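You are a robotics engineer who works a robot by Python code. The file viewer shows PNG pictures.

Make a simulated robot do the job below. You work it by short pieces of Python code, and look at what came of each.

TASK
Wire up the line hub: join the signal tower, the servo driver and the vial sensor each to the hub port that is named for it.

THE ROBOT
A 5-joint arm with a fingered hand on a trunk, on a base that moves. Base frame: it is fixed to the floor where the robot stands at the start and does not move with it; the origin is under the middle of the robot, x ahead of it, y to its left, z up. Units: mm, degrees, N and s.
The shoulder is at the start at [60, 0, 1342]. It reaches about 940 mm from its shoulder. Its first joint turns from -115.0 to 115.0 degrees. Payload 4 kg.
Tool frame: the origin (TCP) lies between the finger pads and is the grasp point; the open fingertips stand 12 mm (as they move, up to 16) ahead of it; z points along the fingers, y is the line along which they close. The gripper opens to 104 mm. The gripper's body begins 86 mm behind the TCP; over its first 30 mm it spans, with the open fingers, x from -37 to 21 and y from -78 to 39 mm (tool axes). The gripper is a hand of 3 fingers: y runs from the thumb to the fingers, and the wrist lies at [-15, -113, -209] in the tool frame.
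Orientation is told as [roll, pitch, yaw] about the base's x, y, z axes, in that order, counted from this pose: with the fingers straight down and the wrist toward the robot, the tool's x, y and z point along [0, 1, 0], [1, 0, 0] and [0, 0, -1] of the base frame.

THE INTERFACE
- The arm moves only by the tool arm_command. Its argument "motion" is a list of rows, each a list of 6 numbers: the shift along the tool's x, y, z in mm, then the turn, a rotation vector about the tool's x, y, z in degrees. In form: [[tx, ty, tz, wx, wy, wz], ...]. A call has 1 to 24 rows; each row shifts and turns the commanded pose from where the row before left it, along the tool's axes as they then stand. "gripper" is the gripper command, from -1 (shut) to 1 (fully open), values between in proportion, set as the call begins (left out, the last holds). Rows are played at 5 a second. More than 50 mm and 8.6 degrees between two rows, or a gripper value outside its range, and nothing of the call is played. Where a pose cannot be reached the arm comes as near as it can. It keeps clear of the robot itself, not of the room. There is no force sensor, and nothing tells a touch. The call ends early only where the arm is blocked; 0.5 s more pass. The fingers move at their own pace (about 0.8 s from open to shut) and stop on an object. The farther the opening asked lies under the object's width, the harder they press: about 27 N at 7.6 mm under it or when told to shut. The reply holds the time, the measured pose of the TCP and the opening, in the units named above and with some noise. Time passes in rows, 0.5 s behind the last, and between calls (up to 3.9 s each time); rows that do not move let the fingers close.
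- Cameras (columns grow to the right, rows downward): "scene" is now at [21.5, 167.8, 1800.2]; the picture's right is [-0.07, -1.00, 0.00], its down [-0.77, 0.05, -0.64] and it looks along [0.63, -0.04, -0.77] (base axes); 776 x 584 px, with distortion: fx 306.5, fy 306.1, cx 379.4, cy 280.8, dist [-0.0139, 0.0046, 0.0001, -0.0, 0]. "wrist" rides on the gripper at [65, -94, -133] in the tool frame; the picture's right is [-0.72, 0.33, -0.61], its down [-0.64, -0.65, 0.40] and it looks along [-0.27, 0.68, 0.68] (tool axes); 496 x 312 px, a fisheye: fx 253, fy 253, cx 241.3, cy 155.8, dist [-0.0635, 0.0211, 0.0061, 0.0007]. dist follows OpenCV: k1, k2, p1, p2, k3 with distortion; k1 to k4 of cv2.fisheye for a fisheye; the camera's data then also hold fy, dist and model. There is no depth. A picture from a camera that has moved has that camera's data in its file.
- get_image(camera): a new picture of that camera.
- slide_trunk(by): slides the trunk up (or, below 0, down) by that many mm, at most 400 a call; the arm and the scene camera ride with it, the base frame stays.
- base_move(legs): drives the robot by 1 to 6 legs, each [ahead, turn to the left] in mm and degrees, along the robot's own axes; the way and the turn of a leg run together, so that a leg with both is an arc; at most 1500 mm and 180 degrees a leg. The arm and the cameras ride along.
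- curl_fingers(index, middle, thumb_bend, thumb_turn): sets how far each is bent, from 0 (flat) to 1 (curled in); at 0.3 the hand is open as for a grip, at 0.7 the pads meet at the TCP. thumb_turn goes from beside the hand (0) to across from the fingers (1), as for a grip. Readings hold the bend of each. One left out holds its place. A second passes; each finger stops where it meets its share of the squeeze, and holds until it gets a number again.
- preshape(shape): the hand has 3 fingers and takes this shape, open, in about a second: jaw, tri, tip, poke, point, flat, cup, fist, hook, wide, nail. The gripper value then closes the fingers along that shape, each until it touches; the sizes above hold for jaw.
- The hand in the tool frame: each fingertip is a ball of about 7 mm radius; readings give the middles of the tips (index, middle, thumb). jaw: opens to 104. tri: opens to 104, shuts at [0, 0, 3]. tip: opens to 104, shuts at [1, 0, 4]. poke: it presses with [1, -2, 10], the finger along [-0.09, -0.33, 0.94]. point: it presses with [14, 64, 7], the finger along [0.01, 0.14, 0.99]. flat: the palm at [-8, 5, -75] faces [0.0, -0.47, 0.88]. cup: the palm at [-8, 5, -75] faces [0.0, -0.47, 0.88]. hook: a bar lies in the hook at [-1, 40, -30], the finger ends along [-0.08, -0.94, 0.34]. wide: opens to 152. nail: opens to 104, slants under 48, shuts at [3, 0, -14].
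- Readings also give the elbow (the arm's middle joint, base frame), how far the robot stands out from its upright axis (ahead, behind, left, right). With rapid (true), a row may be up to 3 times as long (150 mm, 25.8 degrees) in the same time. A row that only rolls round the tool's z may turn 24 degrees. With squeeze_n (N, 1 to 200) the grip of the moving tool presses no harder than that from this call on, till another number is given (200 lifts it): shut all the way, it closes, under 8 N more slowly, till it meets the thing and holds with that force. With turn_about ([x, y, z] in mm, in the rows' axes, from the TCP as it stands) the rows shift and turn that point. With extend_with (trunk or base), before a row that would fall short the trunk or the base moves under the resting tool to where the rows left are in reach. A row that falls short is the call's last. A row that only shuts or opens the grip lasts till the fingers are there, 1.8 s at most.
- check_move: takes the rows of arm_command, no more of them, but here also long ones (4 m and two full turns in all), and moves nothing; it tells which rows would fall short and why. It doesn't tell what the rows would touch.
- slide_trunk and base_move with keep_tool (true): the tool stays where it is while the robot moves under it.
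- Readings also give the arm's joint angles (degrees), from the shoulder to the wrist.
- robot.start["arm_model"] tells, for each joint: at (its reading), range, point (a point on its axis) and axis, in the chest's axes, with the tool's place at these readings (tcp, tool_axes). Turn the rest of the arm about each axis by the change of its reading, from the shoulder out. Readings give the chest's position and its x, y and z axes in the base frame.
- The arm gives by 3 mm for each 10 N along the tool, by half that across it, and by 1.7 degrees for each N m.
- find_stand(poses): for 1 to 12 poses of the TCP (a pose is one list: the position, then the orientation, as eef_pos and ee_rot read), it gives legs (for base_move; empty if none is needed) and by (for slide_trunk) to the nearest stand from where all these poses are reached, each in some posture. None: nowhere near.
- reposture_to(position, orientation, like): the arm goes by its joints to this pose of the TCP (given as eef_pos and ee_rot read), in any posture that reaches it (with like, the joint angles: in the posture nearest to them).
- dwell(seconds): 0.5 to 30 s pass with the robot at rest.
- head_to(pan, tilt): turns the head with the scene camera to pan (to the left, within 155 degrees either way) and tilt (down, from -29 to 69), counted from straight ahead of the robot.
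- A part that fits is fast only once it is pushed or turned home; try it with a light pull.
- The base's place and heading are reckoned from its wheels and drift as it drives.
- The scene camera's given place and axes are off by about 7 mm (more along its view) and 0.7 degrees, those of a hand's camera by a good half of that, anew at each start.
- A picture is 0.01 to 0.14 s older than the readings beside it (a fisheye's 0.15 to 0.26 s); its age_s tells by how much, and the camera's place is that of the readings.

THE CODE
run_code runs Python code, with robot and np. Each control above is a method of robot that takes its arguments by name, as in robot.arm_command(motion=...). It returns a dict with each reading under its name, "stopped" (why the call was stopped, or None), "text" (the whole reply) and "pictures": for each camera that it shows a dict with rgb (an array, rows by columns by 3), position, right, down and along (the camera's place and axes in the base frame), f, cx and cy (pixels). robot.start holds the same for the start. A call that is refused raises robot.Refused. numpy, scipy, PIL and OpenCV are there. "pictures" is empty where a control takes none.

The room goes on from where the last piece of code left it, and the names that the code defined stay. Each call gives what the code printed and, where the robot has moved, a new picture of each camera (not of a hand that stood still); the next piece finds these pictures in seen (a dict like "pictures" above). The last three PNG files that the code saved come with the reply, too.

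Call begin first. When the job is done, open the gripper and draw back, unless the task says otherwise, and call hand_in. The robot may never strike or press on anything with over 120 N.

Request:
begin()

```text
The code runs in /workdir/runs/start0.
t: 0.0
eef_pos: [368.3, 246.1, 1020.7]
ee_rot: [2.6, -28.5, 34.0]
finger_gap: 103.7
shape: jaw
bend: [0.3, 0.3, 0.3, 0.97]
fingertips: [[5.6, 58.1, 3.5], [-10.9, 58.2, 4.3], [0.4, -59.1, 2.2]]
joint angles: [-36.3, 58.3, 0.0, 146.4, 0.0, -90.4, 2.5]
elbow: [308.6, 181.4, 1490.0]
trunk travel left (down, up): [-855.0, 135.0]
robot x, y, heading: [-4.7, -1.2, 0.2]
stands out: [431.0, 286.0, 326.0, 326.0]
chest position: [0.8, -0.5, 1341.7]
chest axes: [[1.0, 0.0, 0.0], [0.0, 1.0, -0.0002], [0.0, 0.0002, 1.0]]
head pan, tilt: [-3.8, 50.6]
at 0 s; pictures: scene, wrist
```

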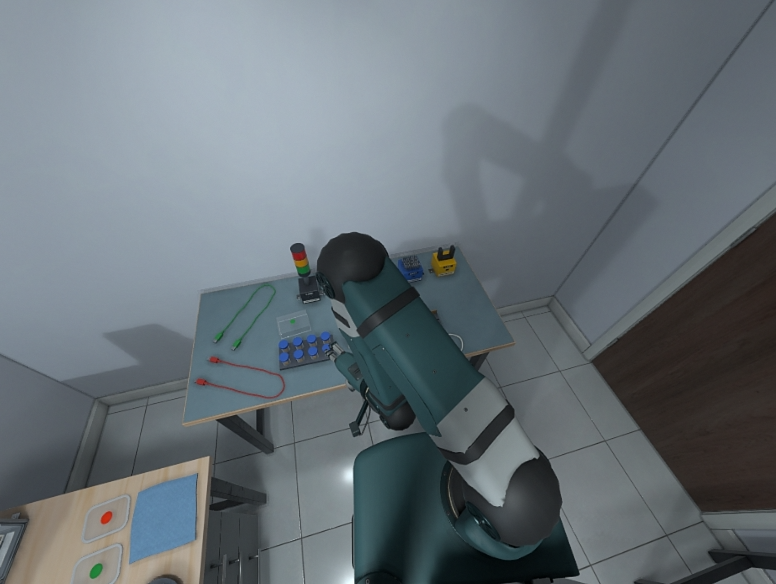

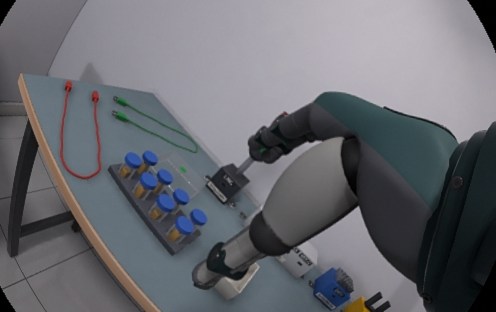

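```python
import json
for k,v in robot.start.items():
    if k=='pictures':
        for c,p in v.items():
            print(c,{a:(b if a!='rgb' else b.shape) for a,b in p.items()})
    else: print(k,':',v)
print([m for m in dir(robot) if not m.startswith('_')])
import time
import os; print(os.getcwd(), os.listdir('.'))
from PIL import Image
im=Image.fromarray(robot.start['pictures']['scene']['rgb'])
im.crop((170,220,530,440)).resize((1440,880),Image.LANCZOS).save('a.png')
im=Image.fromarray(robot.start['pictures']['wrist']['rgb'])
im.resize((1488,936),Image.LANCZOS).save('b.png')
```

```text
stopped : None
text : t: 0.0
eef_pos: [368.3, 246.1, 1020.7]
ee_rot: [2.6, -28.5, 34.0]
finger_gap: 103.7
shape: jaw
bend: [0.3, 0.3, 0.3, 0.97]
fingertips: [[5.6, 58.1, 3.5], [-10.9, 58.2, 4.3], [0.4, -59.1, 2.2]]
joint angles: [-36.3, 58.3, 0.0, 146.4, 0.0, -90.4, 2.5]
elbow: [308.6, 181.4, 1490.0]
trunk travel left (down, up): [-855.0, 135.0]
robot x, y, heading: [-4.7, -1.2, 0.2]
stands out: [431.0, 286.0, 326.0, 326.0]
chest position: [0.8, -0.5, 1341.7]
chest axes: [[1.0, 0.0, 0.0], [0.0, 1.0, -0.0002], [0.0, 0.0002, 1.0]]
head pan, tilt: [-3.8, 50.6]
t : 0.0
eef_pos : [368.3, 246.1, 1020.7]
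ee_rot : [2.6, -28.5, 34.0]
finger_gap : 103.7
shape : jaw
bend : [0.3, 0.3, 0.3, 0.97]
fingertips : [[5.6, 58.1, 3.5], [-10.9, 58.2, 4.3], [0.4, -59.1, 2.2]]
joint angles : [-36.3, 58.3, 0.0, 146.4, 0.0, -90.4, 2.5]
elbow : [308.6, 181.4, 1490.0]
trunk travel left (down, up) : [-855.0, 135.0]
robot x, y, heading : [-4.7, -1.2, 0.2]
stands out : [431.0, 286.0, 326.0, 326.0]
chest position : [0.8, -0.5, 1341.7]
chest axes : [[1.0, 0.0, 0.0], [0.0, 1.0, -0.0002], [0.0, 0.0002, 1.0]]
head pan, tilt : [-3.8, 50.6]
scene {'position': array([  21.5,  167.8, 1800.2]), 'right': array([-6.550e-02, -9.979e-01,  2.000e-04]), 'down': array([-0.7707,  0.0505, -0.6352]), 'along': array([ 0.6338, -0.0417, -0.7724]), 'f': 306.5, 'cx': 379.4, 'cy': 280.8, 'fy': 306.1, 'dist': array([-0.0139,  0.0046,  0.0001, -0.    ,  0.    ]), 'model': 'radial', 'age_s': 0.037, 'rgb': (584, 776, 3)}
wrist {'position': array([ 213.2,  214.1, 1097.1]), 'right': array([ 0.425 , -0.6148,  0.6644]), 'down': array([ 0.0438, -0.7191, -0.6935]), 'along': array([ 0.9041,  0.3239, -0.2786]), 'f': 253.0, 'cx': 241.3, 'cy': 155.8, 'fy': 253.0, 'dist': array([-0.0635,  0.0211,  0.0061,  0.0007]), 'model': 'fisheye', 'age_s': 0.175, 'rgb': (312, 496, 3)}
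arm_model : {'at': [-36.27, 58.32, 0.0, 146.45, -0.01, -90.36, 2.53], 'range': [[-112.0, 112.0], [-18.0, 155.0], [0.0, 0.0], [2.0, 147.0], [0.0, 0.0], [-115.0, 115.0], [-172.0, 172.0]], 'point': [[60.0, -0.2, -99.9], [60.0, -0.2, 0.1], [129.8, 51.0, 53.5], [308.6, 182.2, 146.5], [297.7, 174.2, 27.8], [216.2, 114.5, -191.2], [267.6, 152.2, -220.1]], 'axis': [[0.0, 0.0002, -1.0], [-0.5916, 0.8063, 0.0001], [0.0, 0.0, 0.0], [-0.5916, 0.8063, 0.0001], [0.0, 0.0, 0.0], [-0.5916, 0.8063, 0.0001], [0.7343, 0.5388, -0.413]], 'slides': [False, False, False, False, False, False, False], 'tcp': [367.7, 246.3, -319.9], 'tool_axes': [[-0.5763, 0.8162, 0.0403], [0.7284, 0.4907, 0.4781], [0.3705, 0.3048, -0.8774]]}
['Refused', 'start']
/workdir/runs/start0 ['now.json', '.link', '.new', '.mark', '.shown', 'printed.txt', 'pics']
at 0 s; pictures: a.png, b.png
```

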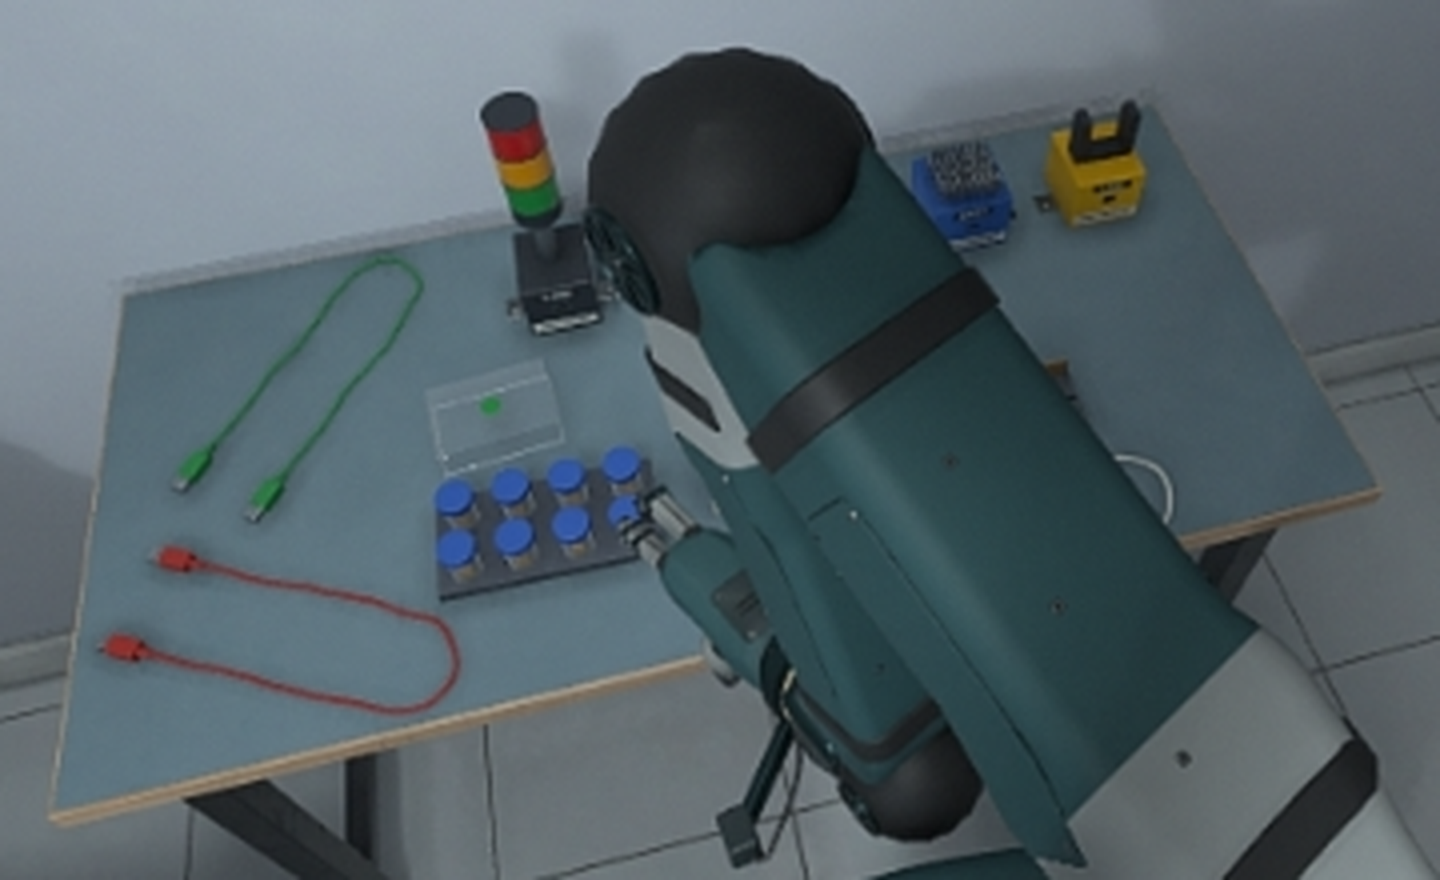

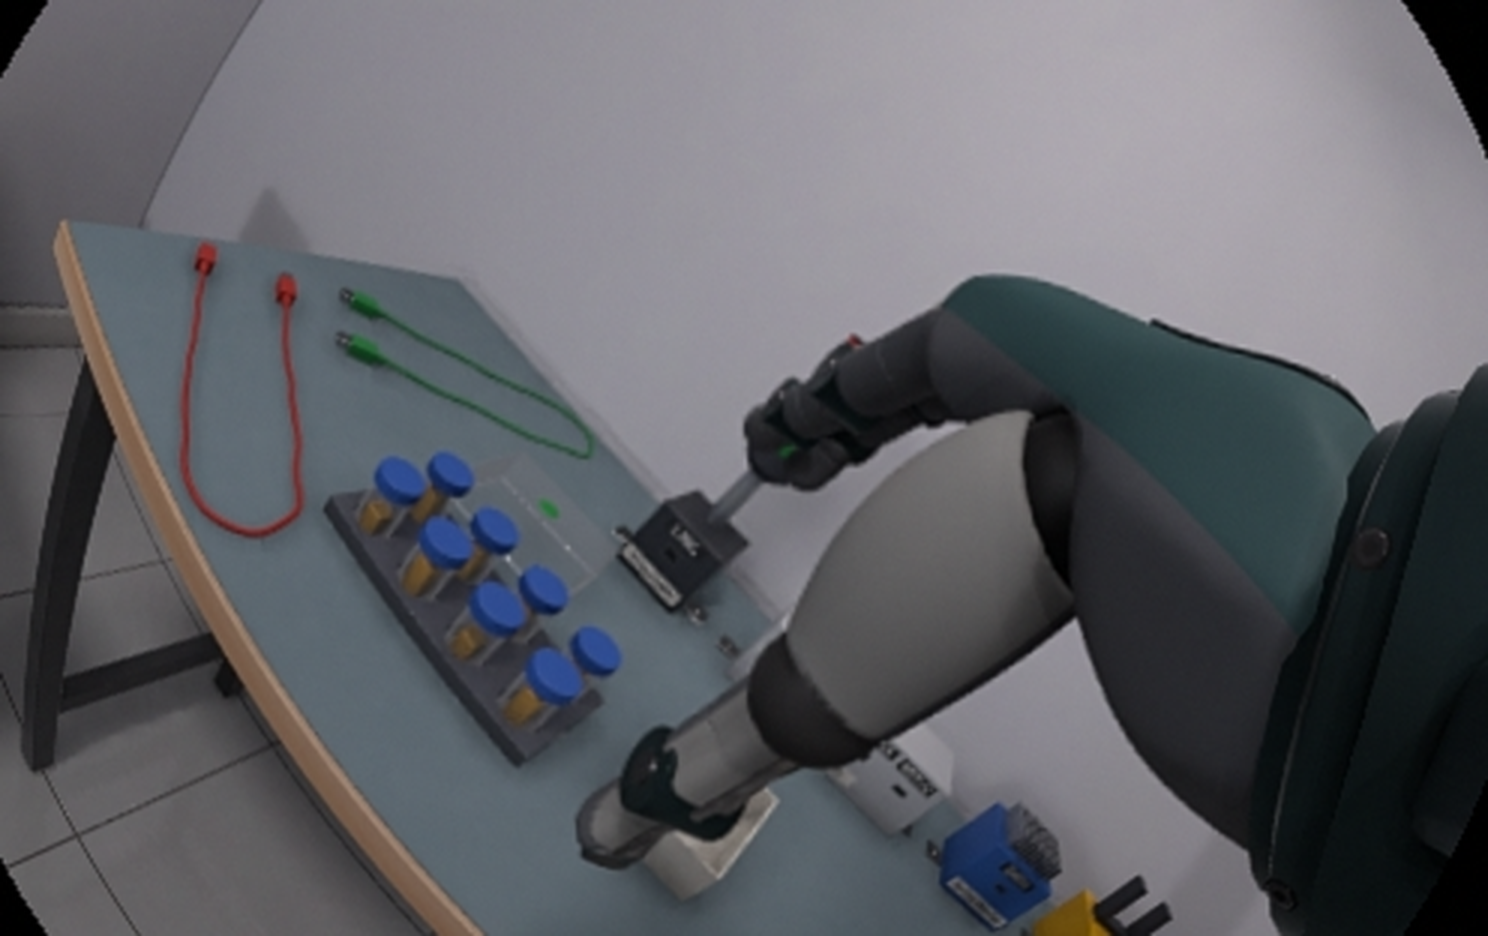

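```python
lib = r'''
import numpy as np, cv2, pickle, time
from PIL import Image, ImageDraw
from scipy.spatial.transform import Rotation as Rot
from scipy.optimize import least_squares
np.set_printoptions(precision=2, suppress=True, linewidth=160)
R0=np.array([[0,1,0],[1,0,0],[0,0,-1.]]).T
def rpy2R(r): return Rot.from_euler('xyz',r,degrees=True).as_matrix()@R0
def R2rpy(R): return Rot.from_matrix(R@R0.T).as_euler('xyz',degrees=True)
def rv(v): return Rot.from_rotvec(np.radians(np.array(v,float))).as_matrix()
def Rz(a): return rv([0,0,a])
def Ry(a): return rv([0,a,0])
def Rx(a): return rv([a,0,0])
def unit(v):
    v=np.array(v,float); return v/np.linalg.norm(v)
def rotvec(R): return np.degrees(Rot.from_matrix(R).as_rotvec())
def ray(p,uv):
    uv=np.array(uv,float).reshape(-1,1,2)
    K=np.array([[p['f'],0,p['cx']],[0,p['fy'],p['cy']],[0,0,1]])
    if p['model']=='fisheye':
        m=(uv[:,0]-[p['cx'],p['cy']])/[p['f'],p['fy']]
        td=np.linalg.norm(m,axis=1); th=td.copy(); k=p['dist']
        for i in range(12):
            f=th*(1+k[0]*th**2+k[1]*th**4+k[2]*th**6+k[3]*th**8)-td
            df=1+3*k[0]*th**2+5*k[1]*th**4+7*k[2]*th**6+9*k[3]*th**8
            th-=f/df
        d=np.c_[m/np.maximum(td,1e-9)[:,None]*np.sin(th)[:,None],np.cos(th)]
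    else:
        n=cv2.undistortPoints(uv,K,np.array(p['dist']))[:,0]
        d=np.c_[n,np.ones(len(n))]; d/=np.linalg.norm(d,axis=1)[:,None]
    return d@np.array([p['right'],p['down'],p['along']])
def proj(p,X):
    X=np.array(X,float).reshape(-1,3)
    c=(X-p['position'])@np.array([p['right'],p['down'],p['along']]).T
    k=p['dist']
    if p['model']=='fisheye':
        r=np.linalg.norm(c[:,:2],axis=1); th=np.arctan2(r,c[:,2])
        td=th*(1+k[0]*th**2+k[1]*th**4+k[2]*th**6+k[3]*th**8)
        m=c[:,:2]/np.maximum(r,1e-9)[:,None]*td[:,None]
    else:
        n=c[:,:2]/c[:,2:]; r2=(n**2).sum(1)
        x,y=n.T
        m=n*(1+k[0]*r2+k[1]*r2**2+k[4]*r2**3)[:,None]+np.c_[2*k[2]*x*y+k[3]*(r2+2*x*x),k[2]*(r2+2*y*y)+2*k[3]*x*y]
    return m*[p['f'],p['fy']]+[p['cx'],p['cy']]
def onz(p,uv,z):
    d=ray(p,uv); o=p['position']; return o+d*((z-o[2])/d[:,2])[:,None]
def onplane(p,uv,P,n):
    d=ray(p,uv); o=p['position']; n=np.array(n,float); return o+d*(((np.array(P)-o)@n)/(d@n))[:,None]
def tri(obs):
    A=np.zeros((3,3));b=np.zeros(3)
    for p,uv in obs:
        d=ray(p,uv)[0]; M=np.eye(3)-np.outer(d,d); A+=M; b+=M@p['position']
    X=np.linalg.solve(A,b)
    return X,[np.round(proj(p,X)[0]-uv,1) for p,uv in obs]
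def crop(p,box,s,name,grid=10,marks=None,gain=1.0,gamma=1.0):
    rgb=p['rgb'] if isinstance(p,dict) else p
    x0,y0,x1,y1=[int(v) for v in box]
    a=np.clip(255*((rgb.astype(float)*gain/255)**gamma),0,255).astype(np.uint8)
    im=Image.fromarray(a).crop((x0,y0,x1,y1)).resize((int((x1-x0)*s),int((y1-y0)*s)),Image.BICUBIC)
    d=ImageDraw.Draw(im)
    if grid:
        for x in range((x0//grid+1)*grid,x1,grid):
            X=(x-x0+.5)*s; d.line([X,0,X,8],fill=(255,255,0)); d.text((X+2,8),str(x),fill=(255,255,0))
        for y in range((y0//grid+1)*grid,y1,grid):
            Y=(y-y0+.5)*s; d.line([0,Y,8,Y],fill=(255,255,0)); d.text((10,Y-5),str(y),fill=(255,255,0))
    if marks is not None:
        for u,v in np.array(marks).reshape(-1,2):
            X=(u-x0+.5)*s;Y=(v-y0+.5)*s; d.line([X-4,Y,X+4,Y],fill=(255,0,255)); d.line([X,Y-4,X,Y+4],fill=(255,0,255))
    if name: im.save(name)
    return im
'''
open('lib.py','w').write(lib); exec(lib)
print(rpy2R(robot.start['ee_rot']).T)
AM=robot.start['arm_model']
ims=[]
for pan,tilt in [(70,45),(140,45),(-140,45),(-70,45)]:
    robot.head_to(pan=pan,tilt=tilt)
    r=robot.get_image(camera='scene'); ims.append(r['pictures']['scene']['rgb'])
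robot.head_to(pan=0,tilt=52)
Image.fromarray(np.vstack([np.hstack(ims[:2]),np.hstack(ims[2:])])).save('a.png')
print(r['text'])
```

```text
[[-0.58  0.82  0.04]
 [ 0.73  0.49  0.48]
 [ 0.37  0.3  -0.88]]
taken
at 12 s; pictures: scene, wrist, a.png
```

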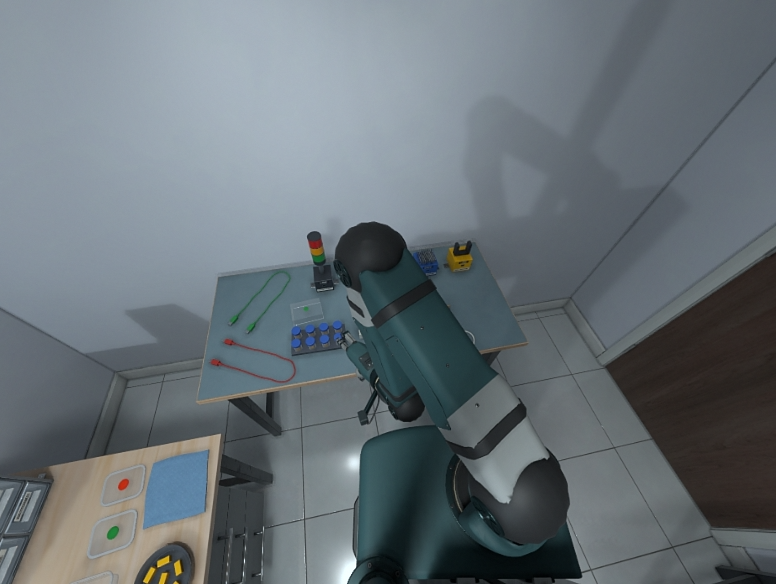

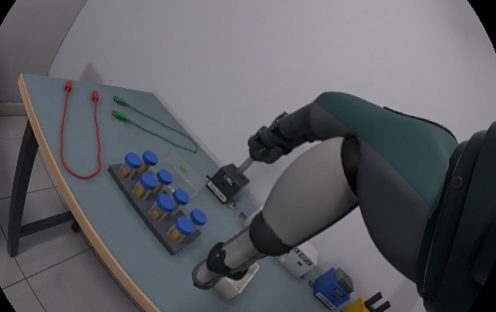

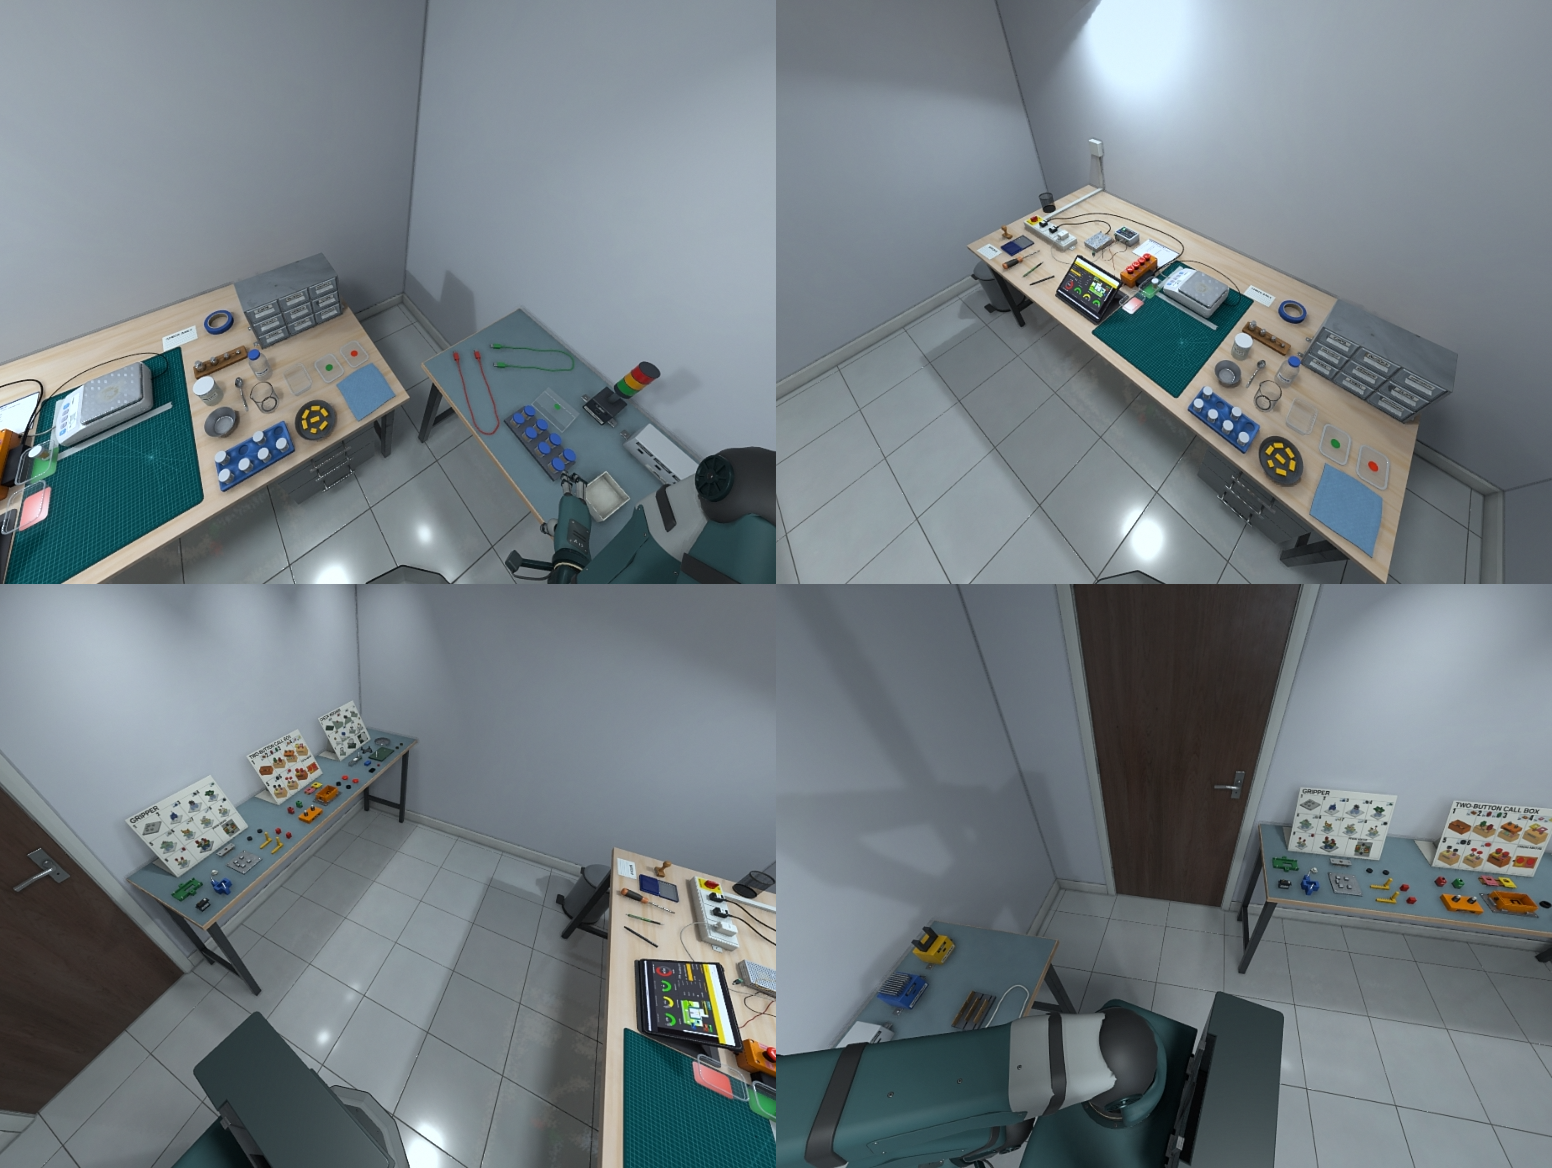

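```python
lib2 = r'''
AM=robot.start['arm_model']
JI=[0,1,3,5,6]
Q0=np.array(AM['at'])[JI]; PT=np.array(AM['point'])[JI]; AX=np.array([unit(a) for a in np.array(AM['axis'])[JI]])
RNG=np.array(AM['range'])[JI]
T0R=Rot.from_matrix(np.array(AM['tool_axes']).T).as_matrix(); T0P=np.array(AM['tcp'])
def fkc(q,full=False):
    R=np.eye(3);p=np.zeros(3);pts=[]
    for i in range(5):
        pts.append(R@PT[i]+p)
        Ri=rv(AX[i]*(q[i]-Q0[i]))
        p=R@(PT[i]-Ri@PT[i])+p; R=R@Ri
    if full: return R@T0P+p,R@T0R,pts
    return R@T0P+p,R@T0R
class S: pass
st=S(); st.r=robot.start
def upd(r):
    if 'eef_pos' in r: st.r=r
    return r
def P(): return np.array(st.r['eef_pos'])
def R(): return rpy2R(st.r['ee_rot'])
def Q(): return np.array(st.r['joint angles'])[JI]
def chest(): return np.array(st.r['chest position']),Rot.from_matrix(np.array(st.r['chest axes']).T).as_matrix()
def fk(q,ch=None):
    c,C=ch or chest(); p,Rm=fkc(q); return c+C@p,C@Rm
def ik(p,Rm,q0=None,ch=None,w=3.):
    q0=Q() if q0 is None else np.array(q0,float)
    def f(q):
        a,b=fk(q,ch); return np.r_[a-p,w*rotvec(b@Rm.T)]
    s=least_squares(f,np.clip(q0,RNG[:,0]+.01,RNG[:,1]-.01),bounds=(RNG[:,0],RNG[:,1]))
    return s.x,np.linalg.norm(s.fun[:3]),np.linalg.norm(s.fun[3:])/w
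def show(r=None):
    r=r or st.r
    print('t',r['t'],'P',r['eef_pos'],'rot',r['ee_rot'],'gap',r.get('finger_gap'),'q',Q(),'base',r['robot x, y, heading'],'chest',r['chest position'],'stopped',r['stopped'])
def rows_from(poses,p0=None,R_0=None):
    p=P() if p0 is None else p0; Rm=R() if R_0 is None else R_0; rows=[]
    for a,b in poses:
        rows.append([float(v) for v in np.r_[Rm.T@(a-p),rotvec(Rm.T@b)]]); p,Rm=a,b
    return rows
def snap(cam='wrist'):
    return robot.get_image(camera=cam)['pictures'][cam]
'''
open('lib2.py','w').write(lib2); exec(lib2)
print(fk(Q())[0],P())
for q in [[0,0,0,0,0],[0,90,0,0,0],[0,90,90,0,0]]:
    p,Rm,pts=fkc(np.array(q,float),True); print(q,p,'\n',Rm.T,'\n',np.array(pts))
s0=robot.start['pictures']['scene']; w0=robot.start['pictures']['wrist']
def sc(u,v): return (170+u/4-.5+.125,220+v/4-.5+.125)
def wc(u,v): return (u/3-.33,v/3-.33)
for a,b in [((57,820),(64,222)),((124,647),(206,260)),((178,559),(286,291)),((195,468),(363,305)),((268,494),(362,349)),((490,405),(549,509)),((456,549),(398,480))]:
    print(tri([(s0,sc(*a)),(w0,wc(*b))]))
```

```text
[ 368.87  246.24 1022.1 ] [ 368.3  246.1 1020.7]
[0, 0, 0, 0, 0] [ 95.19  14.81 929.42] 
 [[ 0.   1.   0. ]
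 [-0.8 -0.   0.6]
 [ 0.6 -0.   0.8]] 
 [[ 60.    -0.2  -99.9 ]
 [ 60.01  -0.2    0.1 ]
 [ 97.4   -0.24 339.37]
 [ 59.96  -0.24 694.  ]
 [ 59.94  -0.27 763.99]]
[0, 90, 0, 0, 0] [989.33  14.92 -35.07] 
 [[ 0.   1.   0. ]
 [ 0.6 -0.   0.8]
 [ 0.8  0.  -0.6]] 
 [[ 60.    -0.2  -99.9 ]
 [ 60.01  -0.2    0.1 ]
 [399.29  -0.2  -37.29]
 [753.91  -0.17   0.15]
 [823.9   -0.18   0.17]]
[0, 90, 90, 0, 0] [ 401.5    15.02 -627.32] 
 [[-0.   1.   0. ]
 [ 0.8  0.  -0.6]
 [-0.6  0.  -0.8]] 
 [[  60.     -0.2   -99.9 ]
 [  60.01   -0.2     0.1 ]
 [ 399.29   -0.2   -37.29]
 [ 436.72   -0.11 -391.91]
 [ 436.74   -0.11 -461.9 ]]
(array([316.27, 746.46, 805.19]), [array([ 0.4, -2.1]), array([-2.4,  0.1])])
(array([446.97, 731.61, 810.57]), [array([ 0.6, -1.4]), array([-1.7, -0.2])])
(array([520.38, 705.16, 815.34]), [array([ 0.6, -1. ]), array([-1.4, -0.3])])
(array([609.47, 713.14, 815.78]), [array([ 0.7, -1. ]), array([-1.4, -0.4])])
(array([576.78, 640.43, 817.21]), [array([ 0.5, -0.7]), array([-1.1, -0.4])])
(array([637.88, 443.8 , 846.11]), [array([ 0.6, -0.4]), array([-1. , -0.7])])
(array([491.16, 452.65, 859.32]), [array([ 0.6, -0.6]), array([-1.4, -0.6])])
at 12 s; pictures: none, as the robot has not moved
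```

```python
lib3 = r'''
def play(rows,**kw):
    r=None
    for i in range(0,len(rows),24):
        r=upd(robot.arm_command(motion=rows[i:i+24],**kw))
        if r['stopped']:
            print('STOPPED',r['stopped']); break
    return r
def jmove(q1,mm=35,deg=6,**kw):
    q0=Q(); q1=np.array(q1,float)
    n=1
    while True:
        poses=[fk(q0+(q1-q0)*(i+1)/n) for i in range(n)]
        a,b=fk(q0); rows=rows_from(poses,a,b); A=np.array(rows)
        if np.linalg.norm(A[:,:3],axis=1).max()<=mm and np.linalg.norm(A[:,3:],axis=1).max()<=deg: break
        n+=1
    return play(rows,**kw)
'''
open('lib3.py','w').write(lib3); exec(lib3)
q=Q(); q[0]=65
r=jmove(q); print(r['text'])
upd(robot.head_to(pan=0,tilt=55))
s1=snap('scene')
crop(s1,(190,200,550,420),4,'a.png',grid=20)
```

```text
t: 16.0
eef_pos: [242.7, -350.0, 1023.7]
ee_rot: [2.5, -28.5, -67.0]
finger_gap: 103.7
shape: jaw
bend: [0.3, 0.3, 0.3, 0.97]
fingertips: [[5.6, 58.1, 3.5], [-10.9, 58.2, 4.3], [0.4, -59.1, 2.2]]
joint angles: [64.9, 57.8, 0.0, 146.5, 0.0, -89.8, 2.4]
elbow: [189.5, -277.9, 1493.2]
joints allow a turn about the tool's z of: [0.0, 0.0]
trunk travel left (down, up): [-855.0, 135.0]
robot x, y, heading: [-4.7, -1.2, 0.2]
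stands out: [286.0, 286.0, 326.0, 417.0]
chest position: [0.8, -0.7, 1341.7]
chest axes: [[1.0, 0.0, 0.0], [0.0, 1.0, 0.0], [0.0, 0.0, 1.0]]
head pan, tilt: [0.0, 52.0]
at 17 s; pictures: scene, wrist, a.png
```

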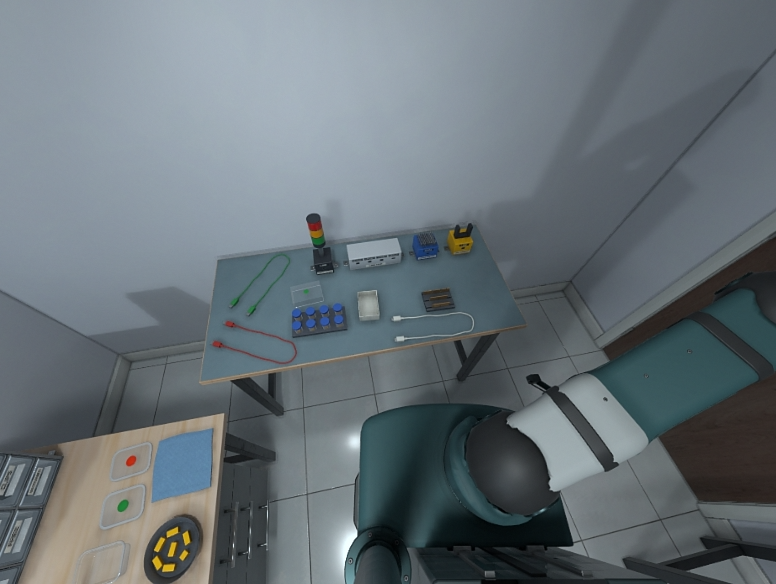

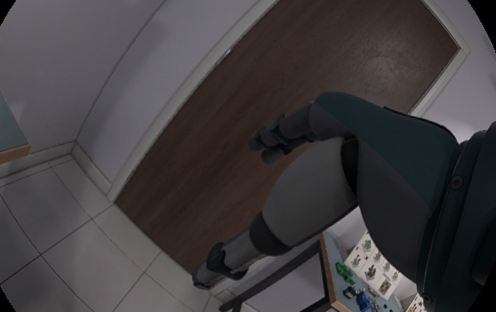

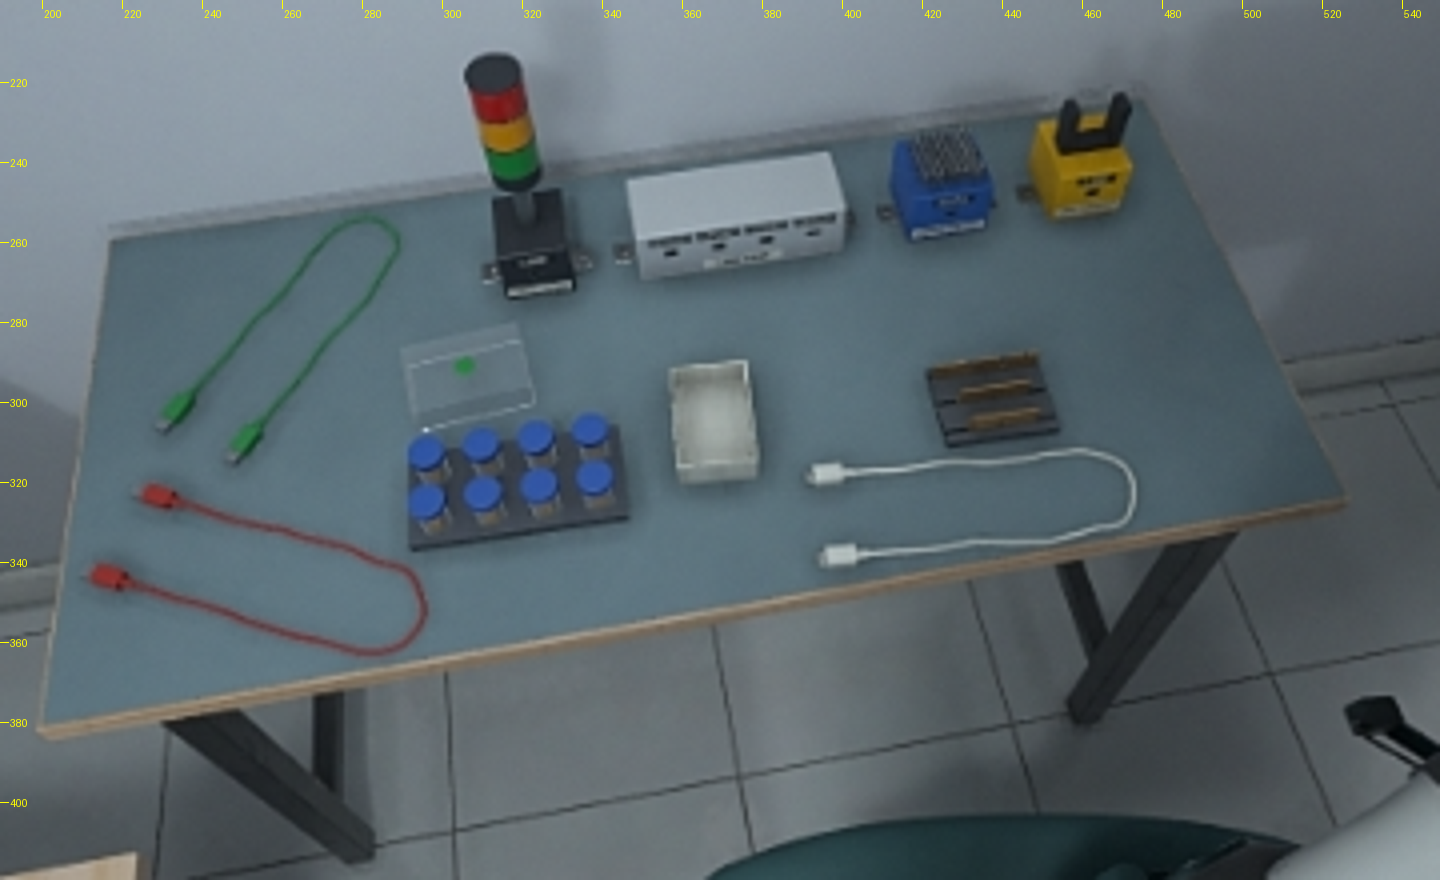

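```python
def c1(u,v): return (190+u/4-.5,200+v/4-.5)
for n,uv in dict(FL=(40,728),FR=(1347,497),BL=(110,240),BR=(1145,100),hubL=(641,278),hubR=(845,250),towL=(507,298),towR=(576,290),srvL=(912,241),srvR=(987,232),senL=(1052,219),senR=(1122,210),g1=(178,408),g2=(245,440),gU=(370,218),r1=(158,496),r2=(108,577),rU=(425,615),w1=(826,474),w2=(839,556),wU=(1135,490),rackFL=(411,549),rackFR=(628,520),boxFL=(680,483),boxFR=(758,478),lidFL=(420,431),pcbFL=(946,447),pcbFR=(1060,434)).items():
    print(n,onz(s1,c1(*uv),805)[0])
# raise the forearm so that the trunk can sink
q=Q(); print(q)
for qq in [[75,30,100,-30,2],[75,20,90,0,2]]:
    print(qq,fk(np.array(qq,float))[0])
```

```text
FL [314.61 751.67 805.  ]
FR [ 521.87 -355.7   805.  ]
BL [819.3  848.67 805.  ]
BR [1023.38 -264.13  805.  ]
hubL [769.4  293.09 805.  ]
hubR [805.68  84.95 805.  ]
towL [744.22 425.99 805.  ]
towR [754.22 357.68 805.  ]
srvL [817.63  15.05 805.  ]
srvR [829.72 -64.   805.  ]
senL [ 847.42 -134.25  805.  ]
senR [ 859.89 -210.06  805.  ]
g1 [615.31 721.75 805.  ]
g2 [580.72 649.9  805.  ]
gU [848.81 582.72 805.  ]
r1 [522.75 714.65 805.  ]
r2 [444.65 736.15 805.  ]
rU [410.81 456.14 805.  ]
w1 [545.57 112.59 805.  ]
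w2 [465.04 103.76 805.  ]
wU [ 529.16 -165.63  805.  ]
rackFL [471.41 477.85 805.  ]
rackFR [499.53 289.64 805.  ]
boxFL [536.38 244.88 805.  ]
boxFR [541.48 174.36 805.  ]
lidFL [590.49 488.84 805.  ]
pcbFL [573.6    1.11 805.  ]
pcbFR [ 587.36 -106.04  805.  ]
[ 64.9  57.8 146.5 -89.8   2.3]
[75, 30, 100, -30, 2] [ 263.87 -695.6  1342.49]
[75, 20, 90, 0, 2] [ 259.49 -679.21 1448.48]
at 17 s; pictures: none, as the robot has not moved
```

```python
lib4 = r'''
TA=10.6; ZT=805.
def W(u,v,z=None):
    a=Rz(TA)@np.array([u,v,0.]); a[2]=ZT if z is None else z; return a
def UV(X): return np.array(X)@Rz(TA)
w0=robot.start['pictures']['wrist']; _R=rpy2R(robot.start['ee_rot']); _P=np.array(robot.start['eef_pos'])
CAMP=_R.T@(w0['position']-_P); CAMR=Rot.from_matrix(_R.T@np.array([w0['right'],w0['down'],w0['along']]).T).as_matrix()
def camat(p,Rm):
    d={k:w0[k] for k in ['f','fy','cx','cy','dist','model']}
    A=Rm@CAMR; d.update(position=p+Rm@CAMP,right=A[:,0],down=A[:,1],along=A[:,2]); return d
# boxes in table axes: u0,u1,v0,v1,height
BOX=dict(table=(447,965,-447,683,0),wall=(965,1100,-2000,2000,2000),hub=(808,880,-68,148,78),tower=(808,880,211,283,72),lamp=(815,872,218,276,250),servo=(806,880,-217,-134,105),sensor=(806,880,-366,-286,125),
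 vials=(548,655,190,386,65),box=(562,665,70,143,40),lid=(668,745,250,375,25),pcb=(560,650,-215,-102,45))
def seg(a,b,r,n): return [(np.array(a)+(np.array(b)-np.array(a))*t,r) for t in np.linspace(0,1,n)]
def handsph(open_=60):
    s=seg([-3,open_,3],[-3,55,-45],14,4)+seg([-3,45,-60],[-8,-20,-110],32,4)+seg([0,-open_,2],[0,-58,-40],11,4)+seg([0,-50,-60],[-5,-45,-100],24,3)+seg([-15,-50,-125],[-15,-113,-209],42,4)+[(CAMP,26)]+seg(CAMP,[0,-85,-170],14,4)
    return s
def boxd(X,b):
    lo=np.array([b[0],b[2],ZT-35]);hi=np.array([b[1],b[3],ZT+b[4]])
    d=np.maximum(np.maximum(lo-X,X-hi),0); return np.linalg.norm(d,axis=-1)
def clear(q,ch=None,open_=60,skip=(),tips=True):
    c,C=ch or chest(); p,Rm,pts=fkc(q,True); p=c+C@p; Rm=C@Rm; pts=[c+C@a for a in pts]
    hs=handsph(open_)
    if not tips: hs=[h for h in hs if h[0][2]<-25]
    sp=[(p+Rm@a,r) for a,r in hs]+seg(pts[1],pts[2],62,6)+seg(pts[2],pts[3],52,7)
    X=UV(np.array([a for a,r in sp])); r=np.array([r for a,r in sp])
    best=(1e9,None,None)
    for n,b in BOX.items():
        if n in skip: continue
        d=boxd(X,b)-r; i=d.argmin()
        if d[i]<best[0]: best=(round(d[i],1),n,int(i))
    return best
def pathclear(q0,q1,**k):
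    return min((clear(q0+(np.array(q1)-q0)*t,**k) for t in np.linspace(0,1,25)),key=lambda a:a[0])
def lookq(campos,target,px=(170,156),q0=None,ch=None):
    sols=[]
    for r0 in ([-90,-30,30,90] if q0 is None else [None]):
        def f(q):
            cm=camat(*fk(q,ch)); return np.r_[cm['position']-campos,150*(ray(cm,px)[0]-unit(target-cm['position']))]
        s=least_squares(f,np.array([0,60,90,0,r0],float) if q0 is None else q0,bounds=(RNG[:,0]+1,RNG[:,1]-1))
        sols.append((s.cost,s.x))
    sols.sort(key=lambda a:a[0]); return sols[0][1],sols[0][0]
PICS={}
'''
open('lib4.py','w').write(lib4); exec(lib4)
print(CAMP,CAMR.T)
print('bench corner',UV(onz(s1,(223,414),800)), 'legs', UV(onz(s1,(281,414),0)),UV(onz(s1,(461,380),0)))
print('room corner',UV(onz(s1,(567,290),0)))
for cp,t in [((600,40,ZT+150),(808,40,ZT+40)),((620,-230,ZT+150),(808,-250,ZT+40)),((620,200,ZT+170),(808,247,ZT+40)),((450,0,ZT+200),(520,20,ZT)),((520,520,ZT+200),(660,600,ZT))]:
    q,c=lookq(W(*cp),W(*t)); print(cp,q,round(c,1),clear(q),UV(fk(q)[0]),pathclear(Q(),q))
```

```text
[  66.36  -92.27 -134.16] [[-0.72  0.32 -0.61]
 [-0.64 -0.65  0.41]
 [-0.27  0.68  0.68]]
bench corner [[333.57 598.46 800.  ]] legs [[505.43 631.33   0.  ]] [[ 502.09 -402.54    0.  ]]
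room corner [[  965.45 -1347.38     0.  ]]
(600, 40, 955.0) [-14.74  78.66  76.72 -35.69 -62.32] 0.0 (np.float64(27.5), 'hub', 0) [771.04  15.22 922.65] (np.float64(27.5), 'hub', 0)
(620, -230, 955.0) [  2.99  96.2   59.65 -33.54 171.  ] 20.0 (np.float64(-21.1), 'table', 4) [ 768.27 -192.92  865.33] (np.float64(-21.1), 'table', 4)
(620, 200, 975.0) [-24.55  94.    63.3  -37.48  54.12] 0.0 (np.float64(-3.9), 'vials', 12) [737.08 194.91 843.91] (np.float64(-3.9), 'vials', 12)
(450, 0, 1005.0) [ -24.14   67.95  107.51  -11.46 -138.49] 0.0 (np.float64(-2.8), 'table', 0) [529.12  65.36 862.22] (np.float64(-2.8), 'table', 0)
(520, 520, 1005.0) [-52.15 108.31  12.31  16.88  28.04] 89.7 (np.float64(40.8), 'table', 0) [620.47 525.04 861.62] (np.float64(-22.2), 'lamp', 4)
at 17 s; pictures: none, as the robot has not moved
```

```python
lib5 = r'''
def viewq(targets,direction,wdir=120,minclear=45,n=10,ch=None,seed=0,qref=None):
    rng=np.random.default_rng(seed); T=np.array(targets); best=[]
    def f(q):
        cm=camat(*fk(q,ch)); px=proj(cm,T); d=T.mean(0)-cm['position']; L=np.linalg.norm(d)
        pen=np.r_[np.maximum(px[:,0]-215,0),np.maximum(40-px[:,0],0),np.maximum(px[:,1]-245,0),np.maximum(25-px[:,1],0)]
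        return np.r_[pen*3,L*.3,wdir*(d/L-unit(direction)),5*max(minclear-clear(q,ch)[0],0)]
    for i in range(n):
        q0=np.array([rng.uniform(-40,20),rng.uniform(50,90),rng.uniform(50,110),rng.uniform(-60,10),rng.uniform(-120,120)]) if qref is None or i else qref
        s=least_squares(f,q0,bounds=(RNG[:,0]+2,RNG[:,1]-2),diff_step=3e-3,max_nfev=40); best.append((s.cost,s.x))
    best.sort(key=lambda a:a[0]); q=best[0][1]; cm=camat(*fk(q,ch))
    print('view q',q,'cam',UV(cm['position']),'dist',round(np.linalg.norm(T.mean(0)-cm['position'])),'px',proj(cm,T).round().tolist(),clear(q,ch))
    return q
def upright(p,name,f=700,size=(1200,800),look=None,up=(0,0,1),gain=1.,marks=None):
    # re-project a picture to a level pinhole view that looks at a point
    a=unit(np.array(look)-p['position']) if look is not None else p['along']
    r=unit(np.cross(a,up)); d=np.cross(a,r)
    x,y=np.meshgrid(np.arange(size[0])-size[0]/2,np.arange(size[1])-size[1]/2)
    D=a+x[...,None]/f*r+y[...,None]/f*d
    m=proj(p,p['position']+D.reshape(-1,3)*100).reshape(size[1],size[0],2).astype(np.float32)
    out=cv2.remap(p['rgb'],m[...,0],m[...,1],cv2.INTER_CUBIC)
    out=np.clip(out.astype(float)*gain,0,255).astype(np.uint8)
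    v=dict(position=p['position'],right=r,down=d,along=a,f=f,fy=f,cx=size[0]/2,cy=size[1]/2,dist=np.zeros(5),model='radial',rgb=out)
    if name:
        im=Image.fromarray(out)
        if marks is not None:
            dr=ImageDraw.Draw(im)
            for X,Y in proj(v,marks): dr.line([X-4,Y,X+4,Y],fill=(255,0,255)); dr.line([X,Y-4,X,Y+4],fill=(255,0,255))
        im.save(name)
    return v
'''
open('lib5.py','w').write(lib5); exec(lib5)
qa=viewq([W(808,130,ZT+45),W(808,-50,ZT+45)],W(1,0,-.55))
print(pathclear(Q(),qa))
qb=viewq([W(808,-175,ZT+45),W(808,-326,ZT+45)],W(1,-.3,-.55))
print(pathclear(Q(),qb),pathclear(qb,qa))
qc=viewq([W(808,247,ZT+45),W(808,110,ZT+45)],W(1,.2,-.6))
print(pathclear(qa,qc))
```

```text
view q [-16.36  84.96  67.63 -52.27 -73.23] cam [650.82  44.05 939.03] dist 181 px [[141.0, 24.0], [44.0, 246.0]] (np.float64(70.2), 'hub', 8)
(np.float64(49.4), 'servo', 0)
view q [  8.88  78.77  70.5  -38.77 -60.17] cam [ 623.01 -194.23  980.66] dist 233 px [[118.0, 34.0], [113.0, 192.0]] (np.float64(44.0), 'sensor', 0)
(np.float64(37.6), 'sensor', 0) (np.float64(44.0), 'sensor', 0)
view q [-20.11  87.5   64.99 -59.79 -36.8 ] cam [650.2  135.94 947.34] dist 190 px [[43.0, 61.0], [66.0, 244.0]] (np.float64(44.5), 'lamp', 4)
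(np.float64(44.5), 'lamp', 4)
at 17 s; pictures: none, as the robot has not moved
```

```python
qm=np.array([20,62,90,-45,-55.]); print(pathclear(Q(),qm),pathclear(qm,qb))
show(jmove(qm)); show(jmove(qb)); robot.dwell(seconds=0.5)
PICS['b']=snap(); 
if not st.r['stopped']:
    show(jmove(qa)); robot.dwell(seconds=0.5); PICS['a']=snap()
    show(jmove(qc)); robot.dwell(seconds=0.5); PICS['c']=snap()
upright(PICS['b'],'a.png',f=1200,look=W(808,-250,ZT+40),size=(1300,700),gain=1.3)
upright(PICS['a'],'b.png',f=900,look=W(808,40,ZT+40),size=(1300,700),gain=1.3)
upright(PICS['c'],'c.png',f=900,look=W(808,180,ZT+40),size=(1300,700),gain=1.3);
```

```text
(np.float64(161.6), 'sensor', 0) (np.float64(44.0), 'sensor', 0)
t 21.3 P [741.9, -271.7, 1071.5] rot [-54.3, -15.4, 22.4] gap 103.7 q [ 20.1  62.2  89.7 -44.9 -54.9] base [-4.7, -1.2, 0.2] chest [0.7, -0.8, 1341.7] stopped None
t 23.2 P [809.5, -144.1, 973.7] rot [-55.7, -9.3, 35.6] gap 103.7 q [  9.1  79.   70.2 -39.  -60.4] base [-4.7, -1.2, 0.2] chest [0.7, -0.8, 1341.7] stopped None
t 26.0 P [799.9, 188.5, 970.0] rot [-71.4, -6.5, 66.8] gap 103.6 q [-16.5  84.4  68.5 -52.2 -73.2] base [-4.7, -1.2, 0.2] chest [0.9, -0.1, 1341.7] stopped None
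t 28.4 P [788.7, 257.4, 971.7] rot [-49.1, -38.1, 57.3] gap 103.6 q [-20.1  88.   64.1 -59.9 -36.5] base [-4.7, -1.2, 0.2] chest [0.9, -0.4, 1341.7] stopped None
at 29 s; pictures: scene, wrist, a.png, b.png, c.png
```

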